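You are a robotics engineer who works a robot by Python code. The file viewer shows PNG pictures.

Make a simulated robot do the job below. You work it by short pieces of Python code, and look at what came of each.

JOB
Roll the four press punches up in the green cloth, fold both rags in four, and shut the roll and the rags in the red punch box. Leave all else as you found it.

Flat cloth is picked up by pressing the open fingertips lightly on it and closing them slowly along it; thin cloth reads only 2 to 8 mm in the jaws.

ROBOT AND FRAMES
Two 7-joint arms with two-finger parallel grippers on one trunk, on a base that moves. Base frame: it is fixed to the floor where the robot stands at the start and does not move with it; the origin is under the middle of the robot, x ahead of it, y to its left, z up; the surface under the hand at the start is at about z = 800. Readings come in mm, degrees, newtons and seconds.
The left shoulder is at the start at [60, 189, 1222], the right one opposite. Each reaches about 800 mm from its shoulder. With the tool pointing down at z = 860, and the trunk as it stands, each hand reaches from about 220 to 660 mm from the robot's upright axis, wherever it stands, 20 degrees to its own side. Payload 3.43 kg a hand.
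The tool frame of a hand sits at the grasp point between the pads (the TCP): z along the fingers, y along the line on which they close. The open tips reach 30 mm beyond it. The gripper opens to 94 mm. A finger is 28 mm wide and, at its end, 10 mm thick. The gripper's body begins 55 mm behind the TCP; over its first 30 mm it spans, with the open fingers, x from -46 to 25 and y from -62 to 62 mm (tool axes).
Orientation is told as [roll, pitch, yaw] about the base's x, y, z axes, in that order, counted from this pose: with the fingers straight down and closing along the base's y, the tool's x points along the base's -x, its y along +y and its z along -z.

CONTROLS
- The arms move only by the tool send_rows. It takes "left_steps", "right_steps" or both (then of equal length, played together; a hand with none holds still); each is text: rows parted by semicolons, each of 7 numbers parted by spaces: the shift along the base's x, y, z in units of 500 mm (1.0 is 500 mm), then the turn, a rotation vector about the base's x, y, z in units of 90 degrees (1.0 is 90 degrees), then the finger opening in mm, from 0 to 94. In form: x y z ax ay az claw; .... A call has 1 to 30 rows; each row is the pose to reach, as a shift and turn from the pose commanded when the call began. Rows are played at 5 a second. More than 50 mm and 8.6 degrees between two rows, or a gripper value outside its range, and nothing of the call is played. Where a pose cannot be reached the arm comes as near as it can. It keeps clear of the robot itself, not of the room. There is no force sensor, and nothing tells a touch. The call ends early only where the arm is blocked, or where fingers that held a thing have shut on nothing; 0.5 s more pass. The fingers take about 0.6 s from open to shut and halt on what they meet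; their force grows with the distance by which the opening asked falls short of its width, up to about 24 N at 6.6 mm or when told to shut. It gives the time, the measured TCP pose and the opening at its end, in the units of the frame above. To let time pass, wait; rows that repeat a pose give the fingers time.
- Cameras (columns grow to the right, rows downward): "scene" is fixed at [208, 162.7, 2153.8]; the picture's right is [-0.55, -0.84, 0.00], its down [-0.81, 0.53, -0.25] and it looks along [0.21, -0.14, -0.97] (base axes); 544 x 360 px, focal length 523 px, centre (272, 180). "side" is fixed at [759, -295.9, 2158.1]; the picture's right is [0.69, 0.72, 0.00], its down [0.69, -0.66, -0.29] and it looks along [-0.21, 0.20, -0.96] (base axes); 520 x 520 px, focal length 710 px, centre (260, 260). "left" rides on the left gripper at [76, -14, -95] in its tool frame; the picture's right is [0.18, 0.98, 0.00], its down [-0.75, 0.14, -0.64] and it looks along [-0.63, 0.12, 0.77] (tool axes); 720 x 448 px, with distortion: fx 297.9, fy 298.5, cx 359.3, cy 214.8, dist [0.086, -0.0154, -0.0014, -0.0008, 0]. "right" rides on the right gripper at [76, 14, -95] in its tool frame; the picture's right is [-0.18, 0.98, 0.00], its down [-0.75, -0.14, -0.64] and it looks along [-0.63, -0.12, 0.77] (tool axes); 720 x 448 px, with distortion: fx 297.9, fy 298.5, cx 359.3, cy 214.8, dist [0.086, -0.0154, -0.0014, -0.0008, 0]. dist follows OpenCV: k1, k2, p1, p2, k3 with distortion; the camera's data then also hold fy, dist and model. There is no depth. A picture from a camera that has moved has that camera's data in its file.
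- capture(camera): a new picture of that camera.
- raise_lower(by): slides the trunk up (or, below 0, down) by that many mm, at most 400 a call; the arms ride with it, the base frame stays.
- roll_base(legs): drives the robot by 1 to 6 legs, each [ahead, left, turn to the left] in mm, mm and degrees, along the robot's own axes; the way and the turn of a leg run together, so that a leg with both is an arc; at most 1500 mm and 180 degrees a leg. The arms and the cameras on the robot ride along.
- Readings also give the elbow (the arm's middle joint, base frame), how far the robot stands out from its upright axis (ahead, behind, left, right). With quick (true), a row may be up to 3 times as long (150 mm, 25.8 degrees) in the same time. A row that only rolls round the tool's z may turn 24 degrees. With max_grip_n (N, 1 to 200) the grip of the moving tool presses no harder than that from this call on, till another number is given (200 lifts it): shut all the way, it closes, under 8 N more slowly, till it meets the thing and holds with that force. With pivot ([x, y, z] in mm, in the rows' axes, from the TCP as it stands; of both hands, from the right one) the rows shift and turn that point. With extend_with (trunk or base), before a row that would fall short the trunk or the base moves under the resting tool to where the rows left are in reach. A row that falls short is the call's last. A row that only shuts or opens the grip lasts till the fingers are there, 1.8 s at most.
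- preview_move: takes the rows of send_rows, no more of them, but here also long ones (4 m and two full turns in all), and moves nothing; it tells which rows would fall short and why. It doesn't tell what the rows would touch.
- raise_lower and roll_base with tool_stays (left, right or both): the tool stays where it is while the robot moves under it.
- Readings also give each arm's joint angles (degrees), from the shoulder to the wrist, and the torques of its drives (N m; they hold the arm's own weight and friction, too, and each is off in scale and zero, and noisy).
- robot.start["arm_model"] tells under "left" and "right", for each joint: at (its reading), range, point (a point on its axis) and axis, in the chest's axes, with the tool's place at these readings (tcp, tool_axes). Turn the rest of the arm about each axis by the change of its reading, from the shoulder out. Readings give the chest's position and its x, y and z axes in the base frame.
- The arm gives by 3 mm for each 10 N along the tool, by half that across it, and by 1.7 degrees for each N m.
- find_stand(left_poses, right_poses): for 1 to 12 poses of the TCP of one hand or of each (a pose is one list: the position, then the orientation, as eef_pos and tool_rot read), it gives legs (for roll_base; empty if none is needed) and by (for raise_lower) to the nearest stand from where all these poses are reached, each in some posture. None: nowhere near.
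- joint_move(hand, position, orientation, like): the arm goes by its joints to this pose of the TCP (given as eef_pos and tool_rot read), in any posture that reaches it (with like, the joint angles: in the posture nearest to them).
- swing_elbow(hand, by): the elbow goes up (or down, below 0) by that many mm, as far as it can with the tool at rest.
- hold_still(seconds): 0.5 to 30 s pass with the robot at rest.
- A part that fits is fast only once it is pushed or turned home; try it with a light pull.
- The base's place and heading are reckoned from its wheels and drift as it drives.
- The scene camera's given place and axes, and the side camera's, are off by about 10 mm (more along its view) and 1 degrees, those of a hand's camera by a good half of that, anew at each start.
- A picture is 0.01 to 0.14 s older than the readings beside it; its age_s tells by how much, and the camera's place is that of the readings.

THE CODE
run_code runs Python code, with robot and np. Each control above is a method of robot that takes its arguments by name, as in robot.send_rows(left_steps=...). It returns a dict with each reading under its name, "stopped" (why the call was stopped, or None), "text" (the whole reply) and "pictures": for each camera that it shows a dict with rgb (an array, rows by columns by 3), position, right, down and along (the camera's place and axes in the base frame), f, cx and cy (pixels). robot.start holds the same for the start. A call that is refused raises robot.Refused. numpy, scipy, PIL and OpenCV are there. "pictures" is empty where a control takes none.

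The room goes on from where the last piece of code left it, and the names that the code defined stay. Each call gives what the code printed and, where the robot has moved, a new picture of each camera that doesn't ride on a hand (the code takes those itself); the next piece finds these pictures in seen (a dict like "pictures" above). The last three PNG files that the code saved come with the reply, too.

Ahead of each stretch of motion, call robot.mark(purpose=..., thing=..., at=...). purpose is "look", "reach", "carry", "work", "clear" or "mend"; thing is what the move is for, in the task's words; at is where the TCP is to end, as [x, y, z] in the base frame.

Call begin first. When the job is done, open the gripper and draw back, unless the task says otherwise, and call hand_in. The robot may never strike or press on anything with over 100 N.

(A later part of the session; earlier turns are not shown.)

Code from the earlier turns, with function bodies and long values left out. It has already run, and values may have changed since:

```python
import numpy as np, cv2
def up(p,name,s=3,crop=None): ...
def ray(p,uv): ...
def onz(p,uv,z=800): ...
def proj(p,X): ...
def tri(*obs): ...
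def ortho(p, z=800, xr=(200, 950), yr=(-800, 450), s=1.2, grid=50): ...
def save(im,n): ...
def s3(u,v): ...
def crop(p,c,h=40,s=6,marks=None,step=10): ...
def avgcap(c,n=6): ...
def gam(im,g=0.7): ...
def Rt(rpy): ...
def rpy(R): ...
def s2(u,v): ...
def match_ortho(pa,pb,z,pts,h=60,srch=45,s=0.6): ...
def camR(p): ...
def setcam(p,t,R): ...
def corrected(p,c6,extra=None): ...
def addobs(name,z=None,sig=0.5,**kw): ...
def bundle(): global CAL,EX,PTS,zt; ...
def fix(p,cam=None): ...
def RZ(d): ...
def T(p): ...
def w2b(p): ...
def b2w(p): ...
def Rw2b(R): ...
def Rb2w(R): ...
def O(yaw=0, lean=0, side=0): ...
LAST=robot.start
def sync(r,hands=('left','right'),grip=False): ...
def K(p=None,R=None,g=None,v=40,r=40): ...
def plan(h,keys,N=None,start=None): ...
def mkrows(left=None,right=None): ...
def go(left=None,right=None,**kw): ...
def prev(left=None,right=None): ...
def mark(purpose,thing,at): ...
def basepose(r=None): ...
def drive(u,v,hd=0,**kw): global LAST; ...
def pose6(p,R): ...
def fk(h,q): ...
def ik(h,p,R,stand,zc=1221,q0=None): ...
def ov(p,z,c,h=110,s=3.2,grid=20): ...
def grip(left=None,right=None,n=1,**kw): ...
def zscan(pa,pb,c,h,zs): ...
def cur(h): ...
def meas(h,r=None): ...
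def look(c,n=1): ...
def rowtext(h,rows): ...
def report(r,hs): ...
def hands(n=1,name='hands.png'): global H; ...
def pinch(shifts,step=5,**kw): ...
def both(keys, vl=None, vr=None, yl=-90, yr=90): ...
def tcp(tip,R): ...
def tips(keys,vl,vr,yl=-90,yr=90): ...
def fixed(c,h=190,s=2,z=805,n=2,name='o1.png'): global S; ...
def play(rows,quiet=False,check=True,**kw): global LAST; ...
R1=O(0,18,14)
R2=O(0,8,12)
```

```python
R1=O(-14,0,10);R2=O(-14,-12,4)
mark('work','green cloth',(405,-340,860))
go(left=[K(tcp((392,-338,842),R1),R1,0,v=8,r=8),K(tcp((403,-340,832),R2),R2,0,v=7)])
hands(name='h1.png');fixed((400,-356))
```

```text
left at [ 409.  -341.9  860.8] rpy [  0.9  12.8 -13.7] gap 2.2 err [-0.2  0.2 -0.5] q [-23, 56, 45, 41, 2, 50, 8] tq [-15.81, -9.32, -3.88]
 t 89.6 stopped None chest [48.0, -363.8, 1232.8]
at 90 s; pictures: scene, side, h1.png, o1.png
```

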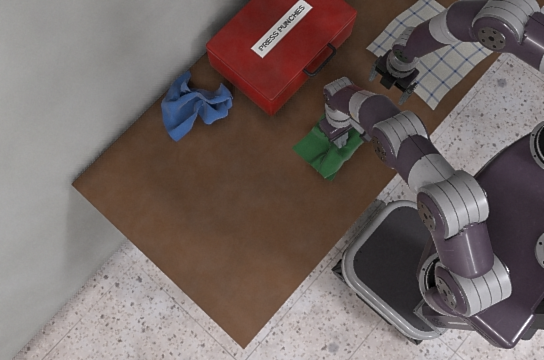

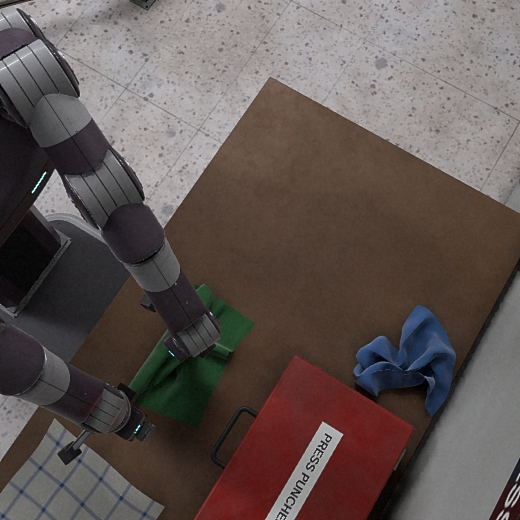

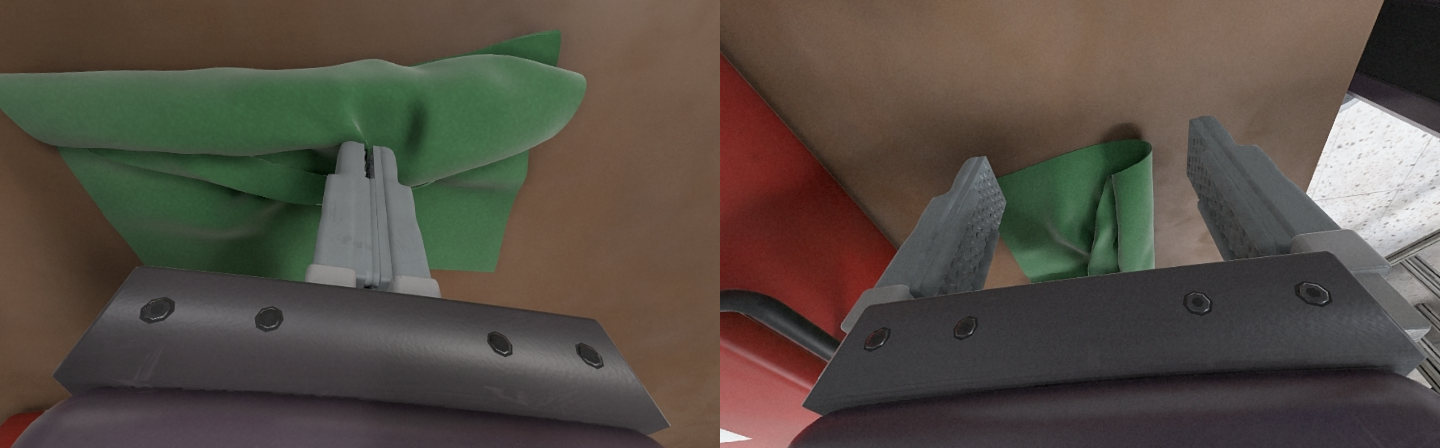

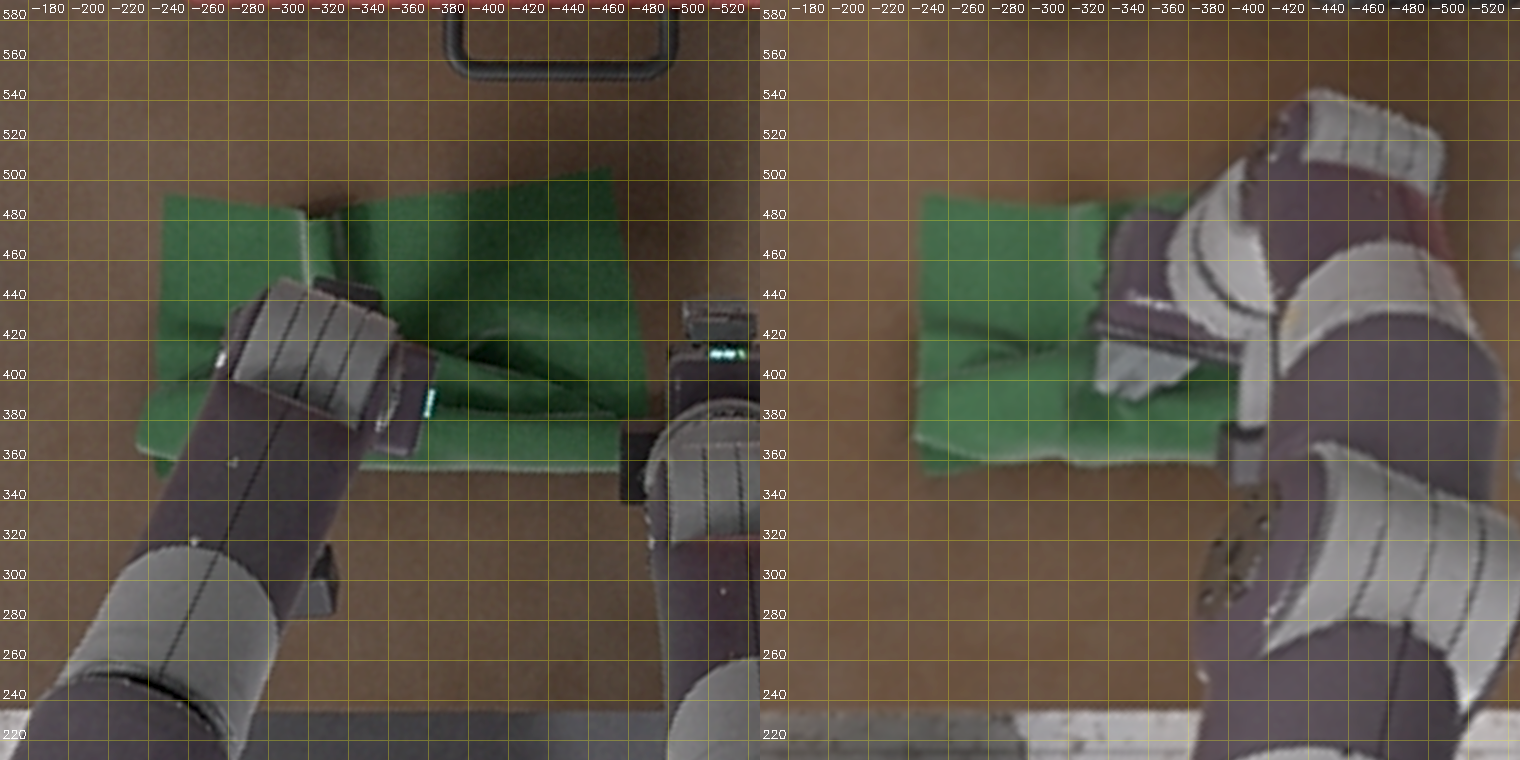

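```python
hands(3);S={k:look(k,6) for k in('scene','side')}
save(gam(crop(H['left'],(310,150),(310,150),2.5,step=50),.7),'o1.png')
save(gam(crop(H['right'],(380,200),(130,90),5,step=20),.7),'o2.png')
save(np.hstack([gam(crop(S['side'],(182,350),(85,85),4.5),.55),gam(crop(S['scene'],(335,140),(55,55),7)[:765],.55)]),'o3.png')
```

```text
at 90 s; pictures: o1.png, o2.png, o3.png
```

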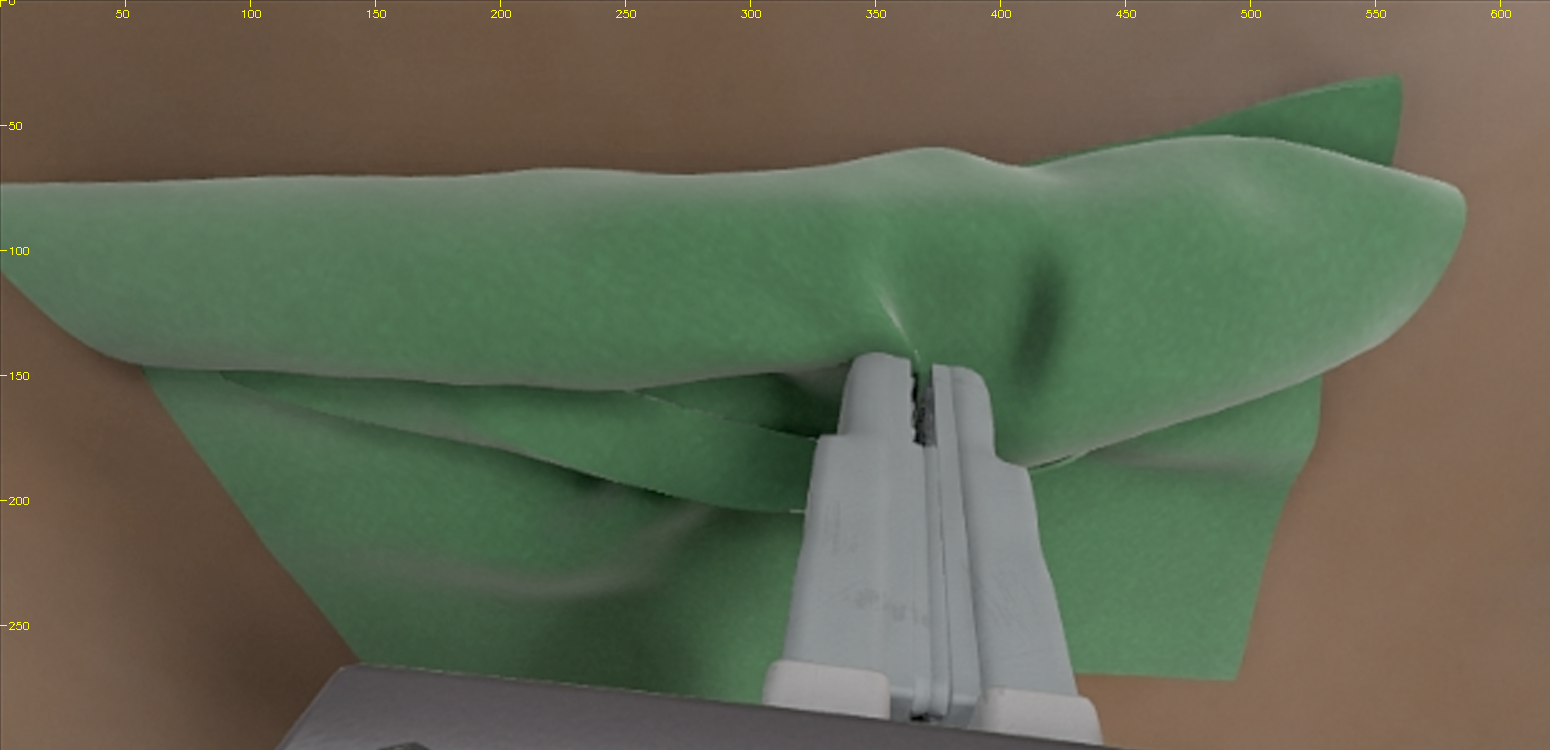

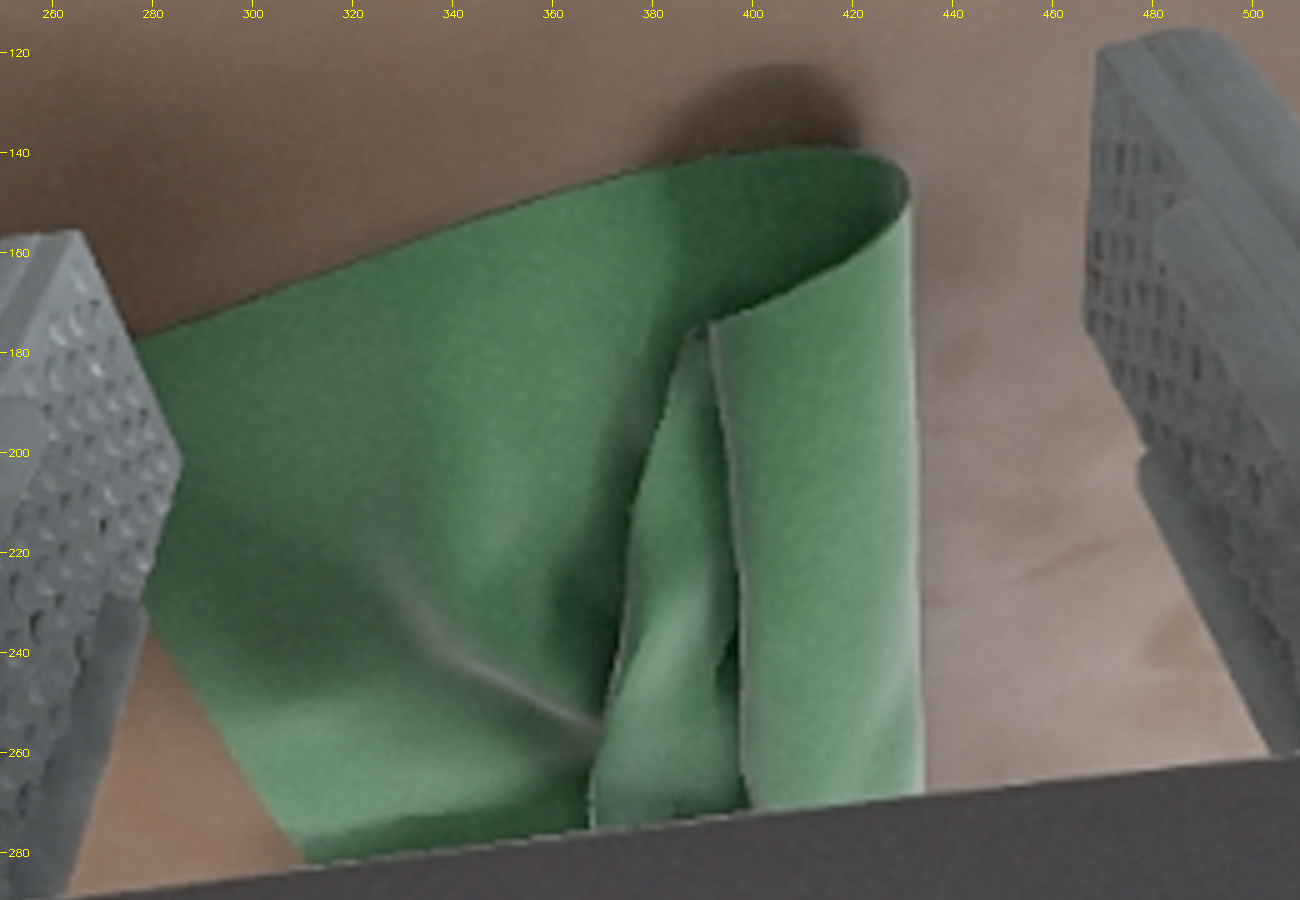

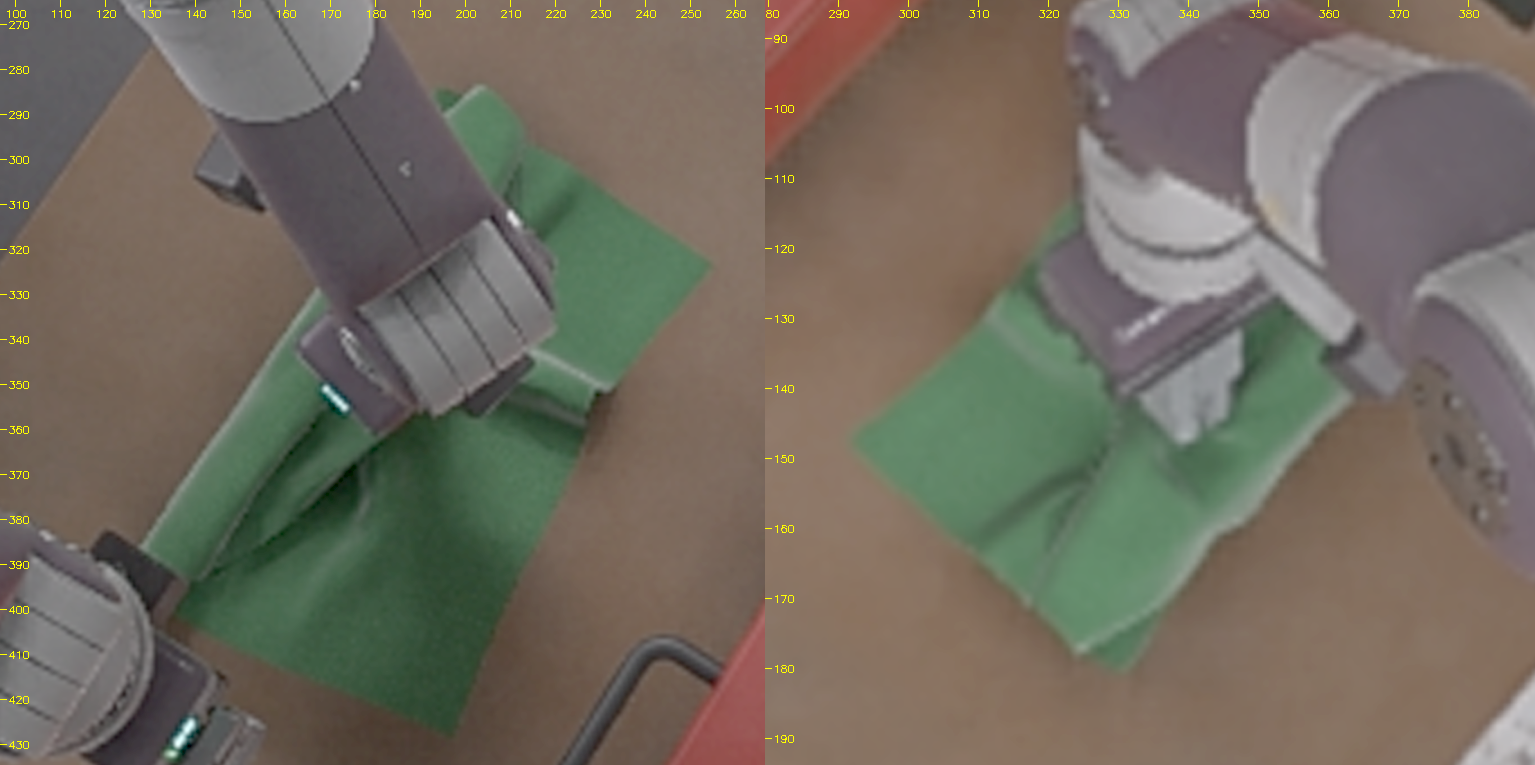

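```python
R2=O(-10,-12,0)
mark('work','green cloth',(413,-342,853))
go(left=[K(tcp((407,-342,824),R2),R2,0,v=6)])
grip(left=30)
mark('reach','green cloth',(470,-270,890))
go(left=[K((415,-338,890),O(-25,-6),26,v=30,r=20),K((465,-270,895),O(-90),20)],right=[K((478,-452,895),O(90),20)])
hands(3);S={k:look(k,6) for k in('scene','side')}
save(np.hstack([gam(ortho(H['left'],803,(320,540),(-420,-200),3.2,20),.7),gam(ortho(H['right'],803,(320,540),(-510,-290),3.2,20),.7)]),'o1.png')
save(gam(ortho(S['side'],812,(300,540),(-510,-200),3.5,20),.6),'o2.png')
```

```text
left at [ 413.  -342.4  852.4] rpy [ -2.   12.  -10.2] gap 2.2 err [-0.2 -0.4 -0.9] q [-22, 59, 42, 44, 6, 46, 7] tq [-15.65, -9.41, -4.3]
 t 90.5 stopped None chest [47.8, -363.5, 1235.8]
left at [ 413.4 -342.2  852.5] rpy [ -2.   12.  -10.2] gap 30.4 err [ 0.1 -0.2 -0.8] q [-22, 59, 42, 44, 6, 47, 7] tq [-15.78, -9.22, -4.0]
 t 91.2 stopped None chest [48.0, -363.6, 1235.8]
left at [ 464.9 -269.3  894. ] rpy [ -0.1   0.2 -89.8] gap 19.2 err [-0.1  0.7 -1. ] q [-13, 47, 47, 51, 0, 35, -77] tq [-14.51, -10.09, -4.72]
right at [ 478.1 -452.2  894.3] rpy [ 0.4 -0.2 89.9] gap 20.2 err [ 0.1 -0.2 -0.7] q [-11, 55, 34, 57, 0, 35, -80] tq [-15.41, -8.83, -3.84]
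 t 94.2 stopped None chest [48.0, -362.9, 1235.6]
at 94 s; pictures: scene, side, hands.png, o1.png, o2.png
```

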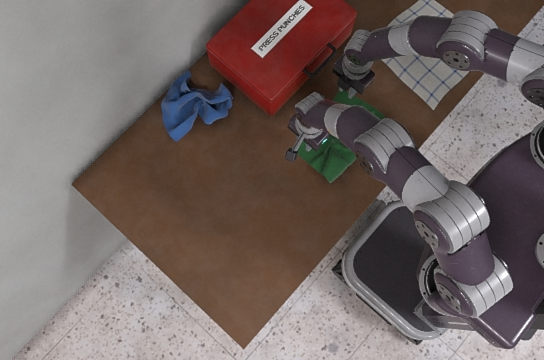

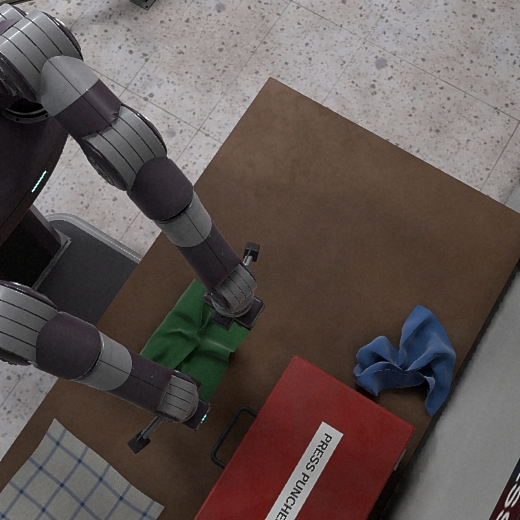

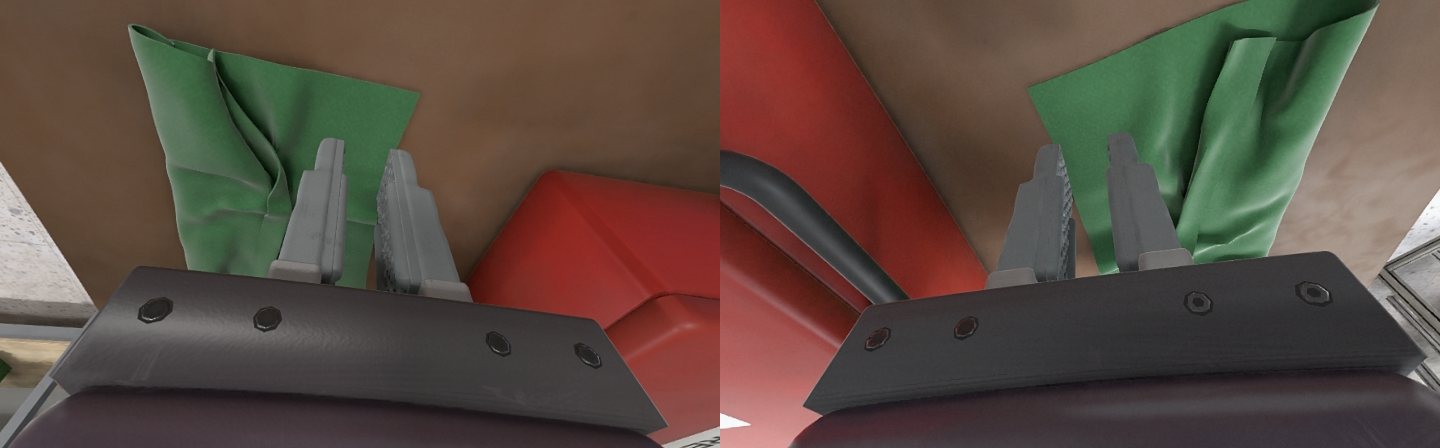

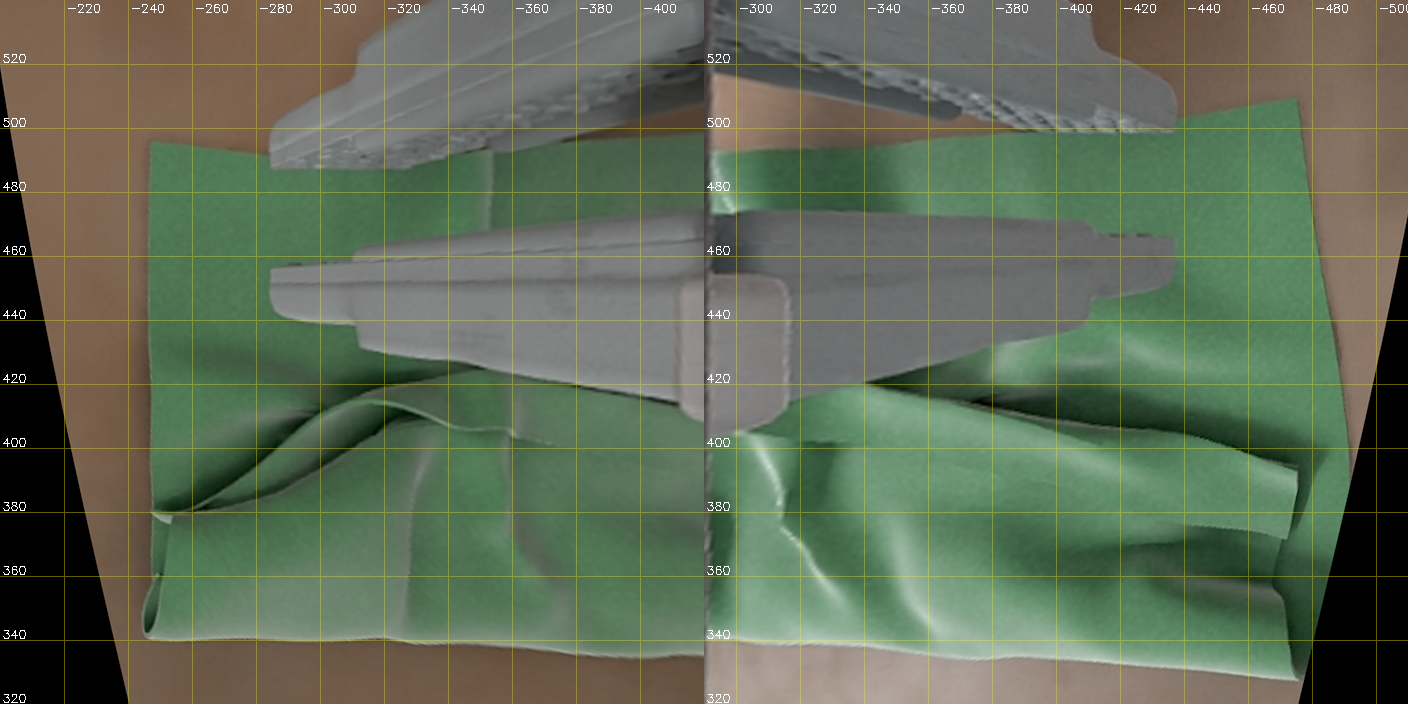

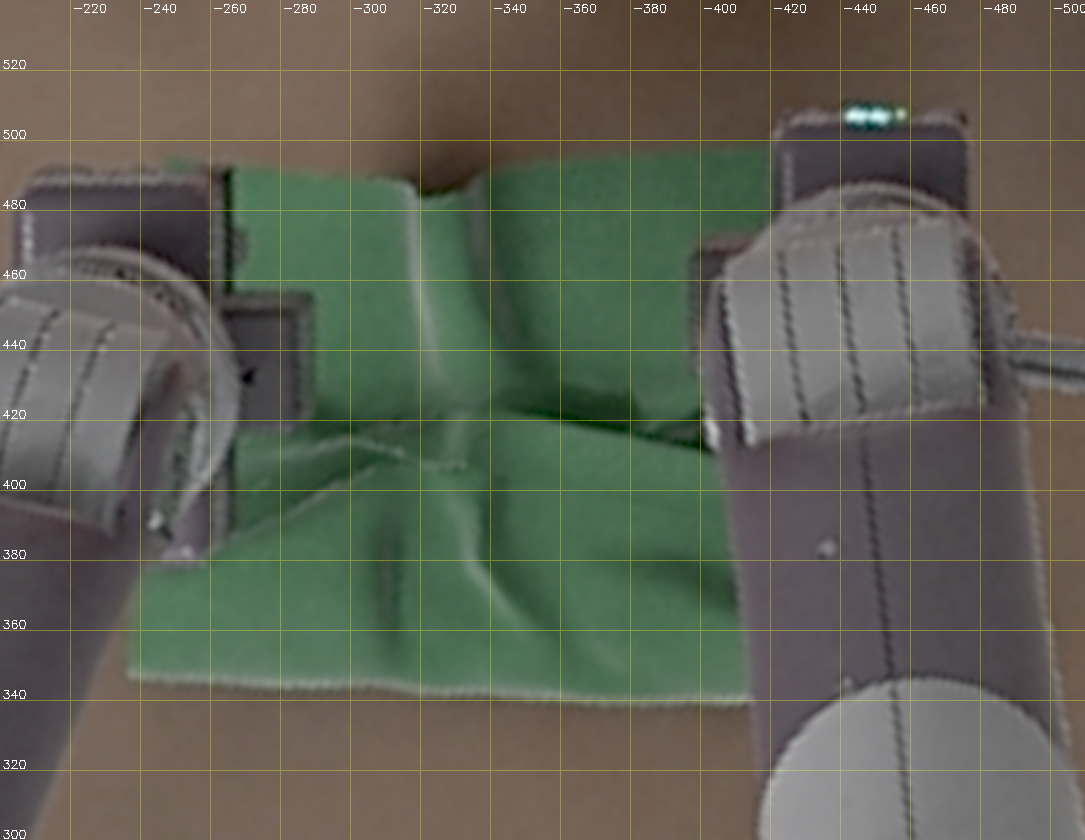

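```python
mark('reach','green cloth',(480,-267,831))
go(left=[K((480.5,-267,848),O(-95),18,v=20,r=8),K((480.5,-267,830.4),v=8)],right=[K((492.5,-453,848),O(99),18,v=20,r=8),K((492.5,-453,830.4),v=8)])
hands(name='h0.png')
```

```text
left at [ 481.1 -267.4  831.1] rpy [  0.    0.2 -95. ] gap 18.2 err [ 0.6 -0.4  0.7] q [-12, 63, 41, 41, 0, 35, -82] tq [-13.48, -7.89, -3.38]
right at [ 493.1 -453.1  831.4] rpy [ 0.1 -0.1 98.6] gap 17.3 err [ 0.6 -0.1  1. ] q [-11, 70, 29, 46, 0, 35, -88] tq [-14.72, -7.59, -2.96]
 t 96.2 stopped None chest [47.5, -363.1, 1235.9]
at 96 s; pictures: scene, side, h0.png
```

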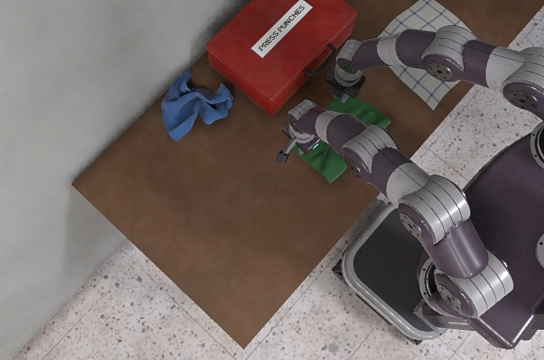

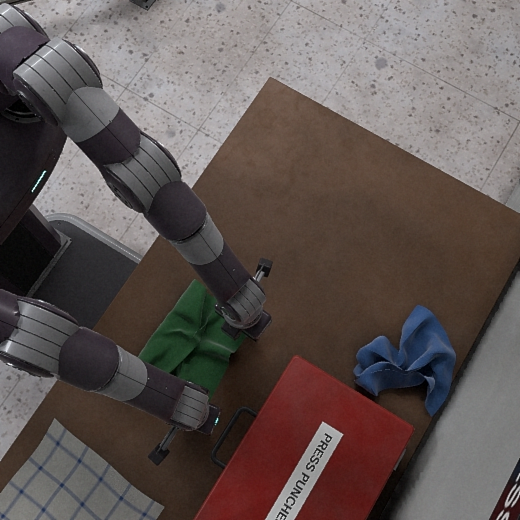

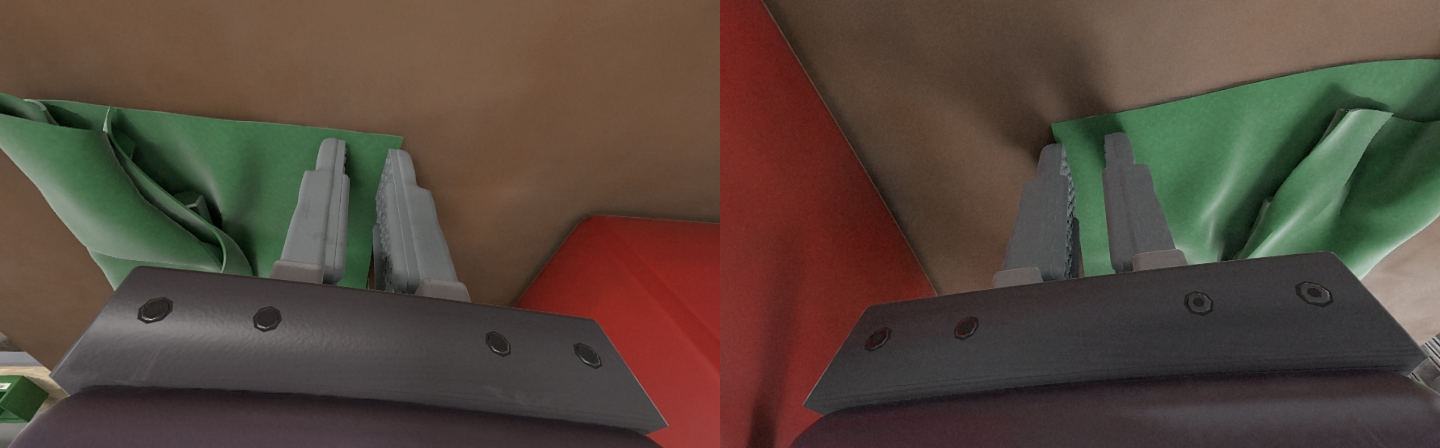

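```python
mark('work','green cloth',(478,-267,831))
pinch({'left':(-3,0,-0.8),'right':(-3,0,-0.8)},step=4.5)
hands(name='h0.png')
```

```text
left at [ 478.2 -267.1  831.7] rpy [  0.1   0.  -95.1] gap 1.0 err [ 0.7 -0.1  2.1] q [-12, 62, 42, 41, 0, 34, -83] tq [-13.21, -6.6, -3.06]
right at [ 490.4 -453.3  831.5] rpy [ 0.2 -0.3 98.7] gap 0.0 err [ 0.9 -0.3  1.9] q [-10, 69, 29, 47, 1, 35, -89] tq [-13.12, -7.06, -2.8]
 t 97.8 stopped None chest [47.4, -363.1, 1235.9]
at 98 s; pictures: scene, side, h0.png
```

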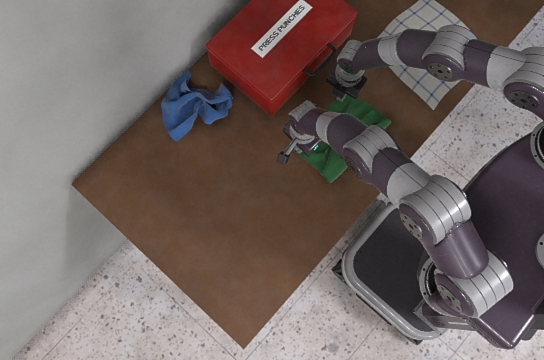

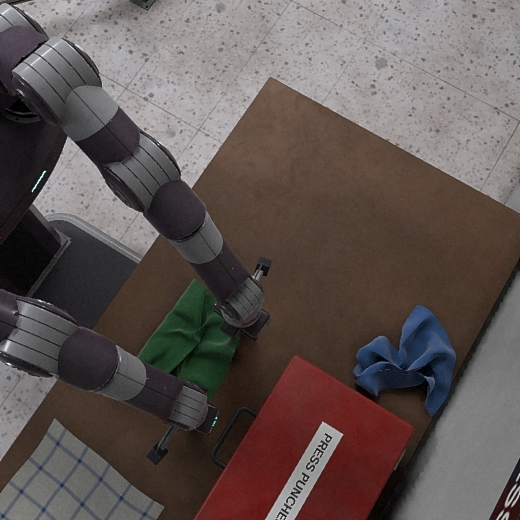

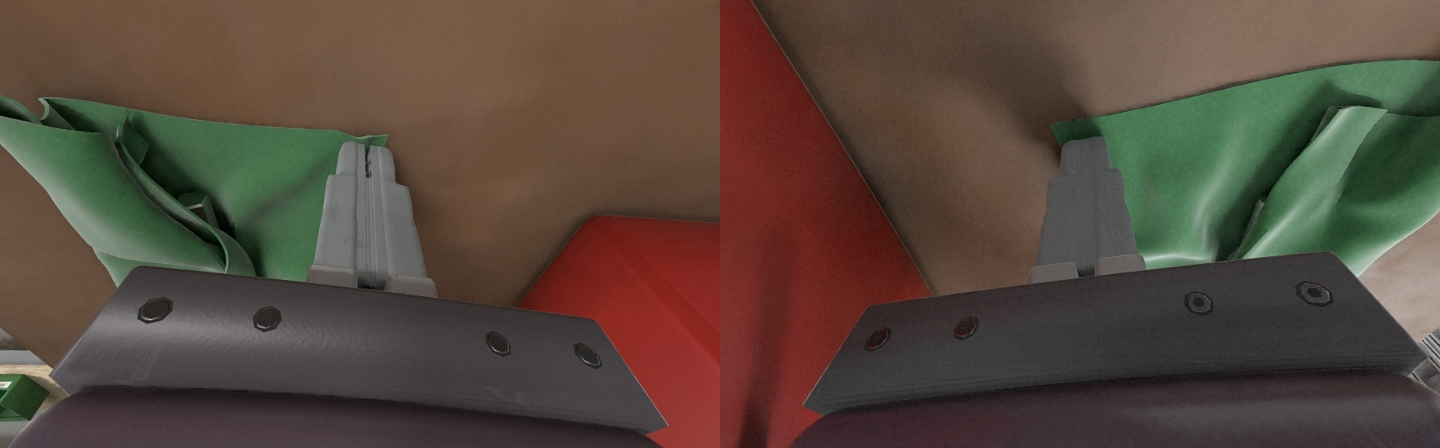

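```python
mark('mend','green cloth',(525,-254,830))
Rl=O(-92,10);Rr=O(92,14)
go(left=[K(tcp((524,-253,800.2),Rl),Rl,0,v=9)],right=[K(tcp((526,-466,800.2),Rr),Rr,0,v=9)])
hands(name='h0.png');fixed((420,-356))
```

```text
left at [ 518.4 -254.4  832.3] rpy [  9.7   0.6 -92.1] gap 1.0 err [-0.4 -1.4  2.6] q [-10, 64, 42, 38, -4, 26, -78] tq [-13.96, -7.77, -3.66]
right at [ 518.4 -465.2  832.4] rpy [-13.7   0.4  91.9] gap 0.0 err [-0.3  0.8  3.1] q [-10, 65, 35, 49, -7, 17, -76] tq [-12.62, -7.29, -3.32]
 t 99.5 stopped None chest [46.1, -363.7, 1235.8]
at 99 s; pictures: scene, side, h0.png, o1.png
```

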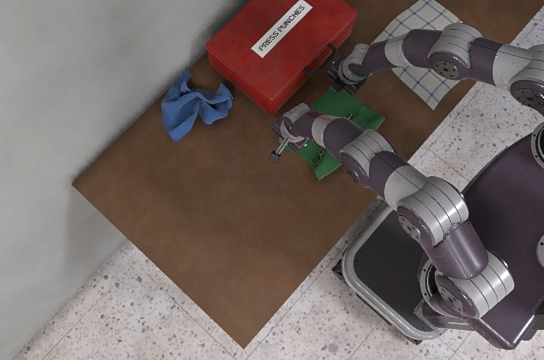

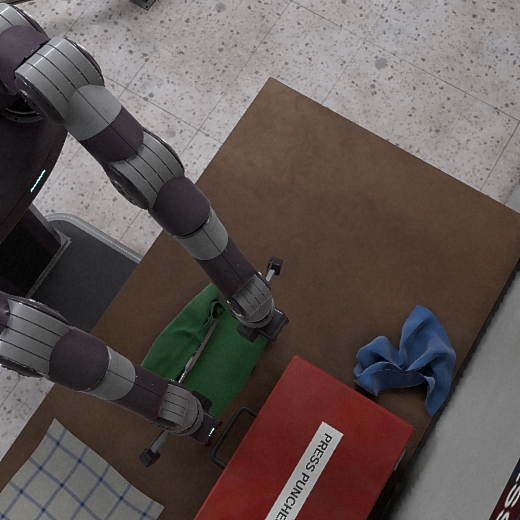

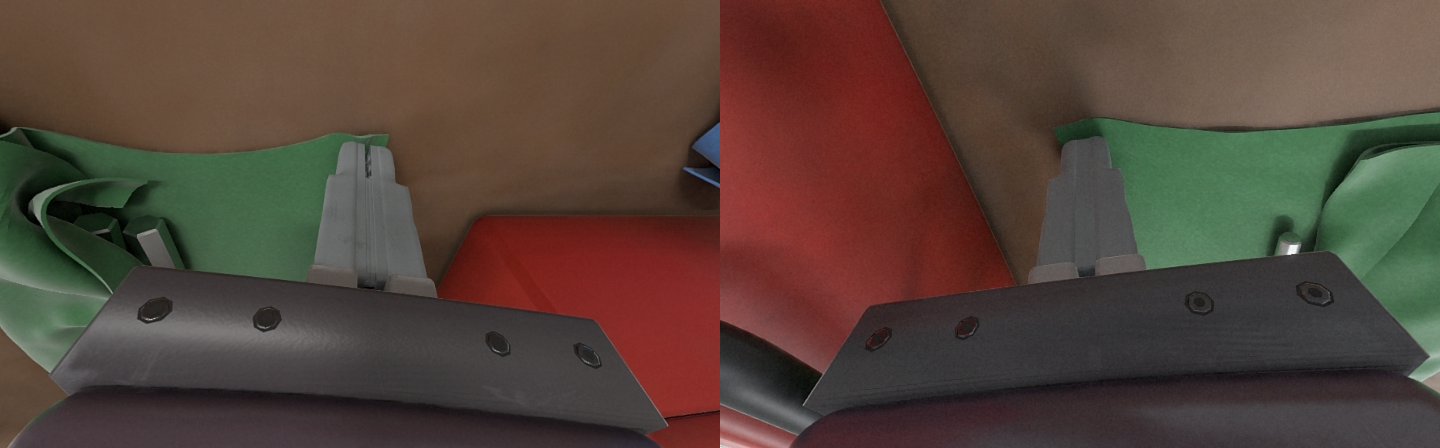

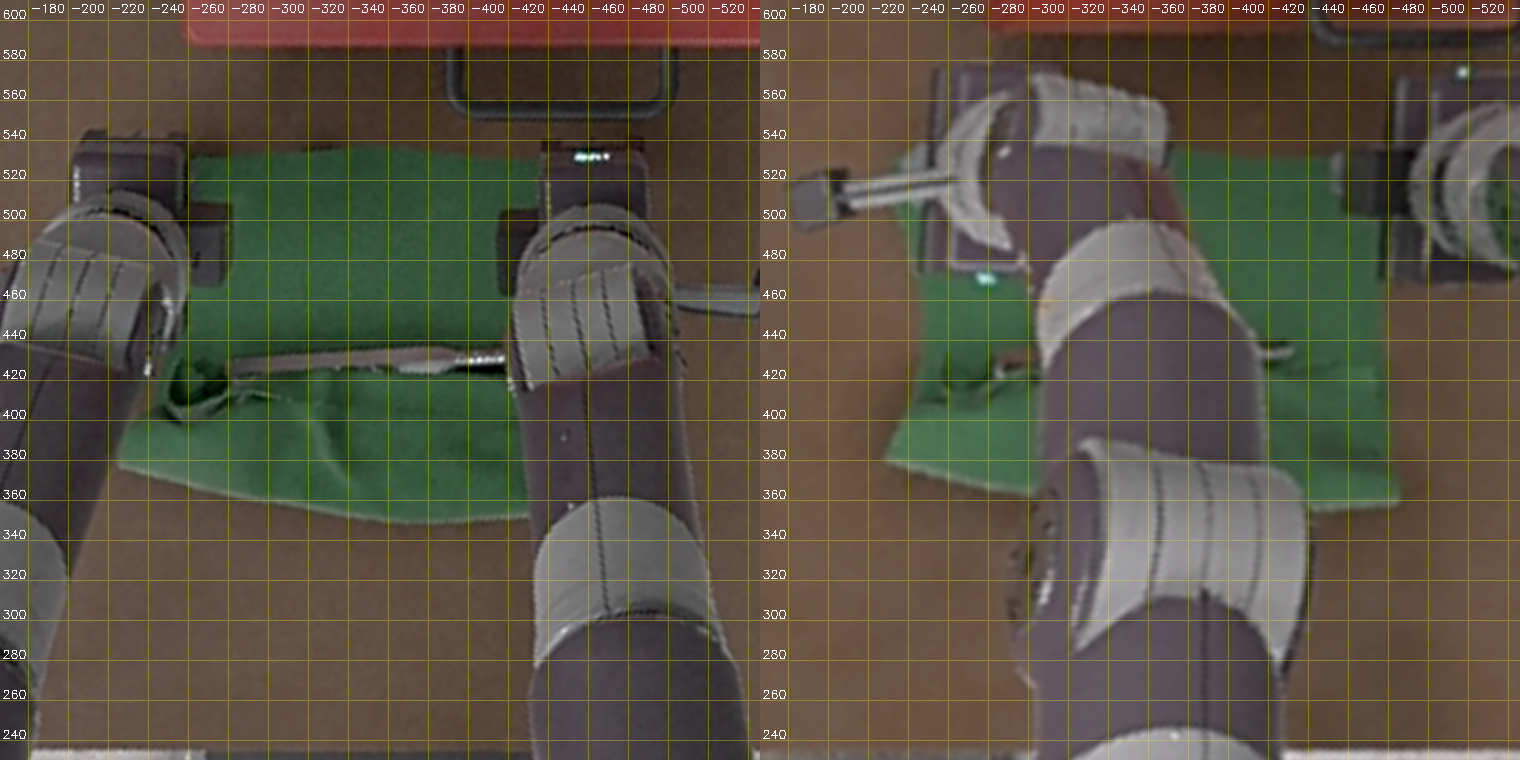

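```python
mark('mend','green cloth',(505,-464,838))
go(left=[K((512,-254,830.5),O(-90),0,v=6)],right=[K((509,-465,830.5),O(90),0,v=6,r=0),K((507,-463,840),None,0,v=10,r=0),K((504,-461,840),None,22)])
hands(2)
save(np.hstack([gam(ortho(H['left'],803,(440,560),(-330,-210),5,10),.7),gam(ortho(H['right'],803,(440,560),(-510,-390),5,10),.7)]),'o1.png')
```

```text
left at [ 513.6 -254.6  831.9] rpy [  0.1   0.  -90. ] gap 0.6 err [ 1.6 -0.6  1.4] q [-10, 71, 33, 35, 0, 41, -80] tq [-14.03, -7.77, -4.08]
right at [ 504.2 -461.3  840.1] rpy [ 0.2  0.  90. ] gap 22.1 err [ 0.2 -0.3  0.1] q [-9, 70, 27, 45, 0, 38, -81] tq [-15.54, -9.56, -4.3]
 t 100.9 stopped None chest [48.0, -363.1, 1235.7]
at 101 s; pictures: scene, side, hands.png, o1.png
```

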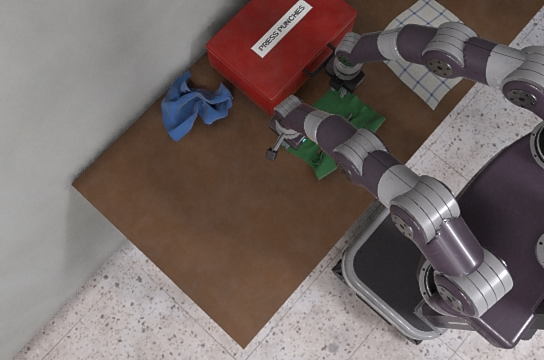

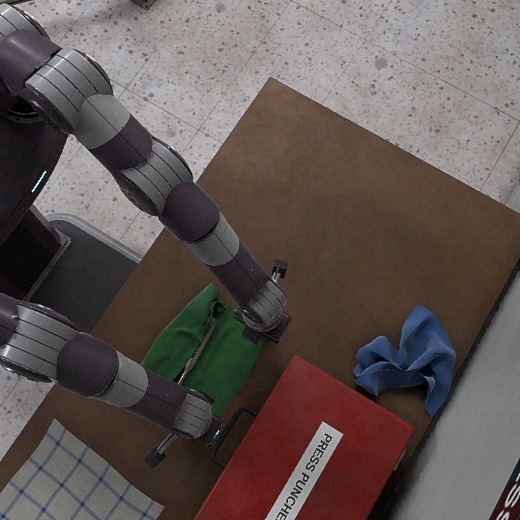

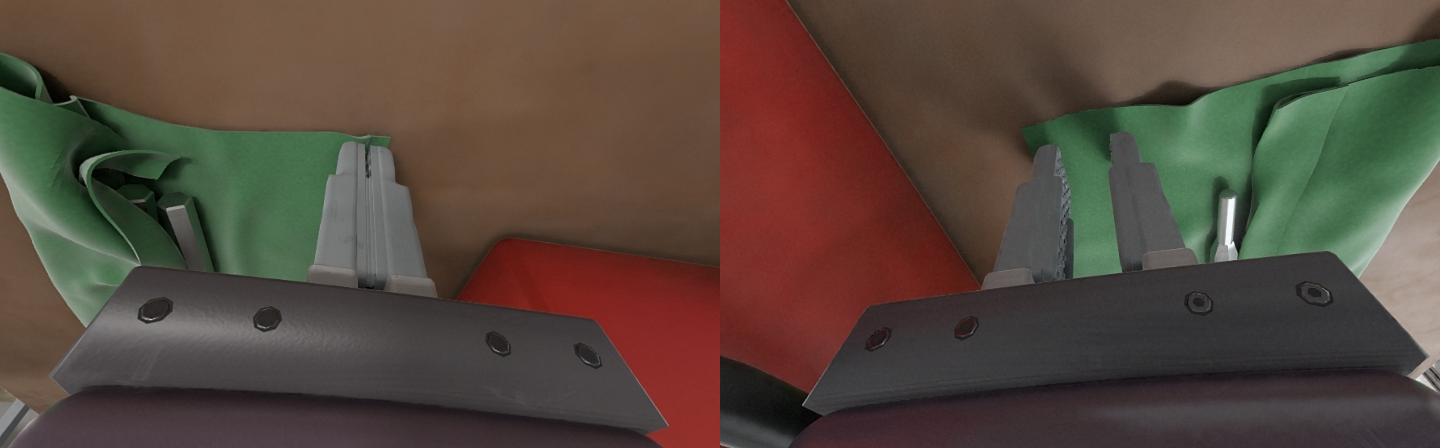

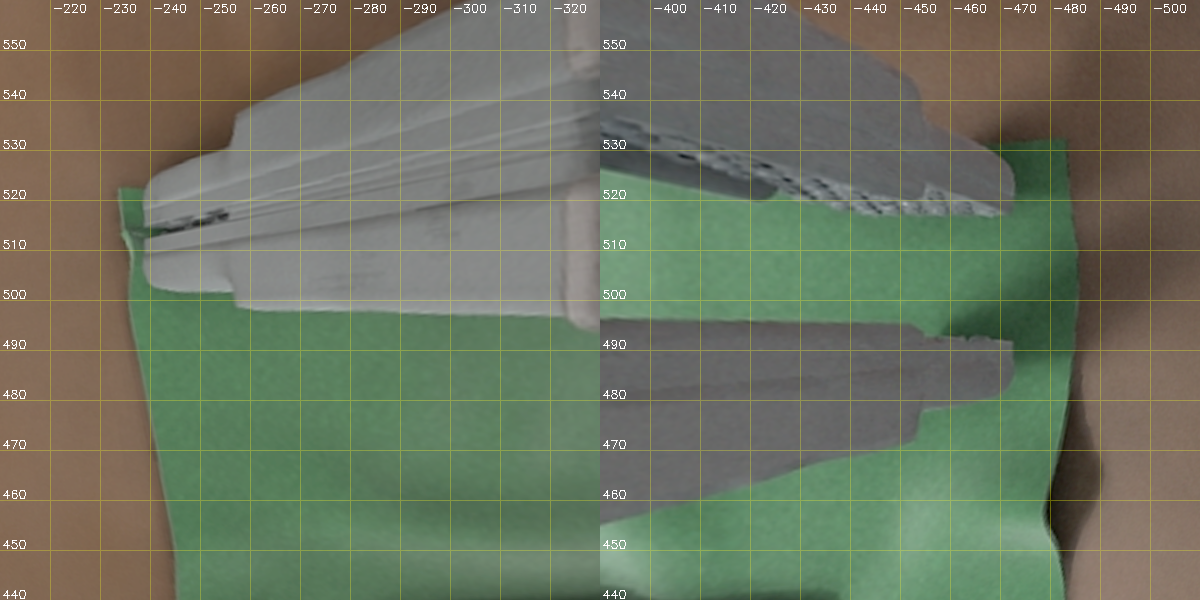

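```python
mark('mend','green cloth',(506,-256,830))
go(left=[K((511,-254,840),None,0,v=12,r=0),K((506,-256,840),None,23,r=0),K((506,-256,829.8),v=8)],right=[K((510,-461,840),None,22,r=0),K((510,-461,829.8),v=6)])
hands(name='h0.png')
pinch({'left':(-5,0,0),'right':(-5,0,0)},step=4.6)
hands(name='h1.png')
```

```text
left at [ 506.3 -256.   831.3] rpy [  0.    0.1 -90.1] gap 23.0 err [ 0.3 -0.   1.5] q [-10, 69, 34, 36, 0, 40, -80] tq [-15.04, -7.95, -3.63]
right at [ 510.6 -461.1  831.4] rpy [ 0.   0.  89.8] gap 22.1 err [ 0.6 -0.1  1.6] q [-9, 74, 24, 42, 0, 39, -81] tq [-14.24, -7.76, -3.37]
 t 102.1 stopped None chest [47.5, -363.3, 1235.9]
left at [ 501.4 -256.2  831.4] rpy [  0.3   0.2 -90.1] gap 2.2 err [ 0.4 -0.2  1.6] q [-10, 68, 36, 38, 0, 38, -79] tq [-14.01, -7.79, -3.22]
right at [ 506.6 -461.2  831.2] rpy [ 0.1 -0.2 89.8] gap 1.6 err [ 1.6 -0.2  1.4] q [-9, 73, 26, 43, 0, 38, -81] tq [-13.81, -7.01, -2.83]
 t 103.9 stopped None chest [47.7, -363.0, 1235.8]
at 104 s; pictures: scene, side, h0.png, h1.png
```

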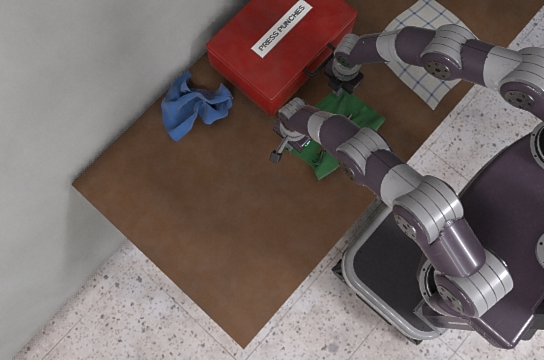

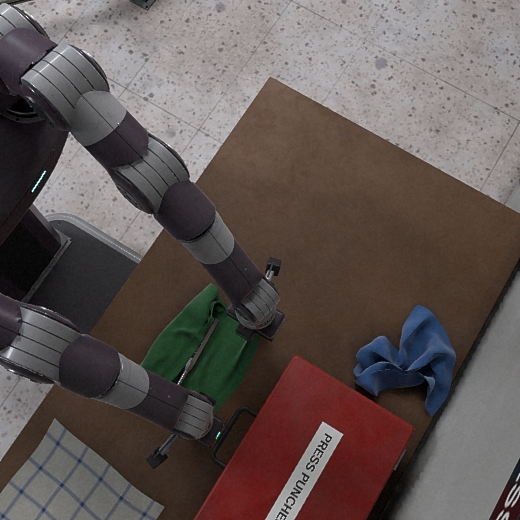

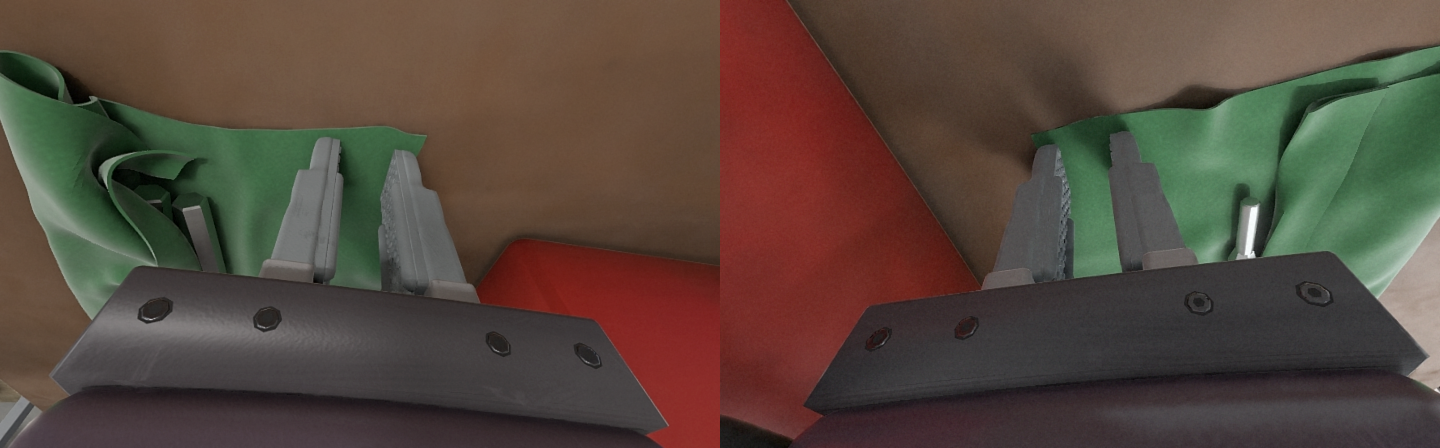

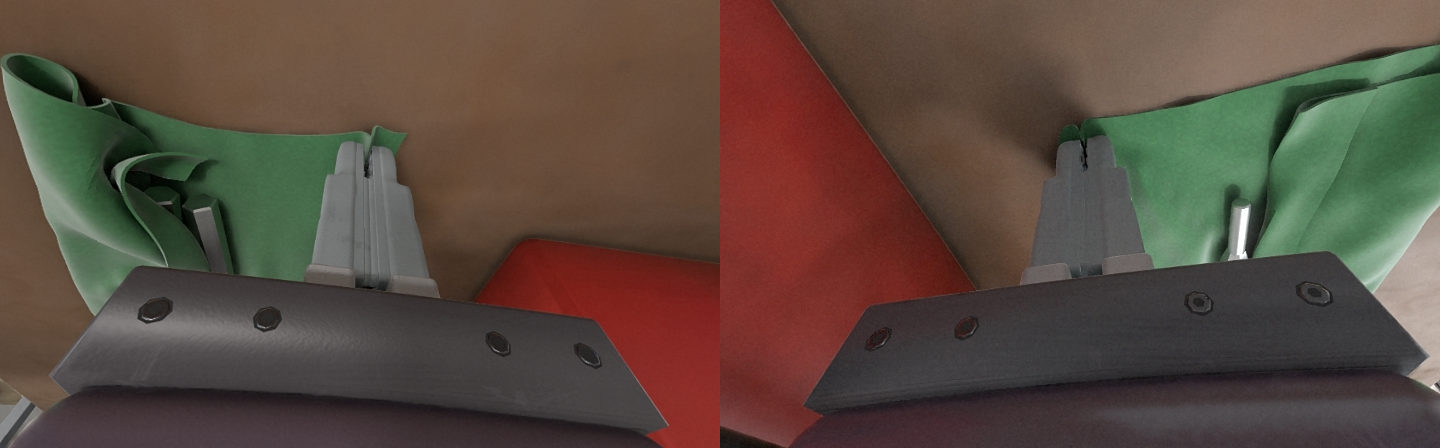

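```python
mark('work','green cloth',(405,-256,935))
L,R_=tips([(497,835,0,0,16,15),(470,868,0,0,16,15),(432,886,0,0,14,15),(405,906,0,0,10,0)],-256,-461)
go(L,R_)
hands(name='h1.png');fixed((400,-356))
```

```text
left at [ 404.7 -256.7  935.3] rpy [  0.2   0.1 -90.2] gap 2.2 err [-0.3 -0.7 -0.7] q [-13, 28, 55, 69, 0, 28, -77] tq [-12.56, -9.65, -4.33]
right at [ 405.4 -461.4  936.2] rpy [ 0.2 -0.3 89.8] gap 1.6 err [ 0.4 -0.4  0.2] q [-12, 35, 43, 78, 1, 25, -79] tq [-12.18, -8.58, -3.42]
 t 106.9 stopped None chest [47.6, -363.3, 1235.7]
at 107 s; pictures: scene, side, h1.png, o1.png
```

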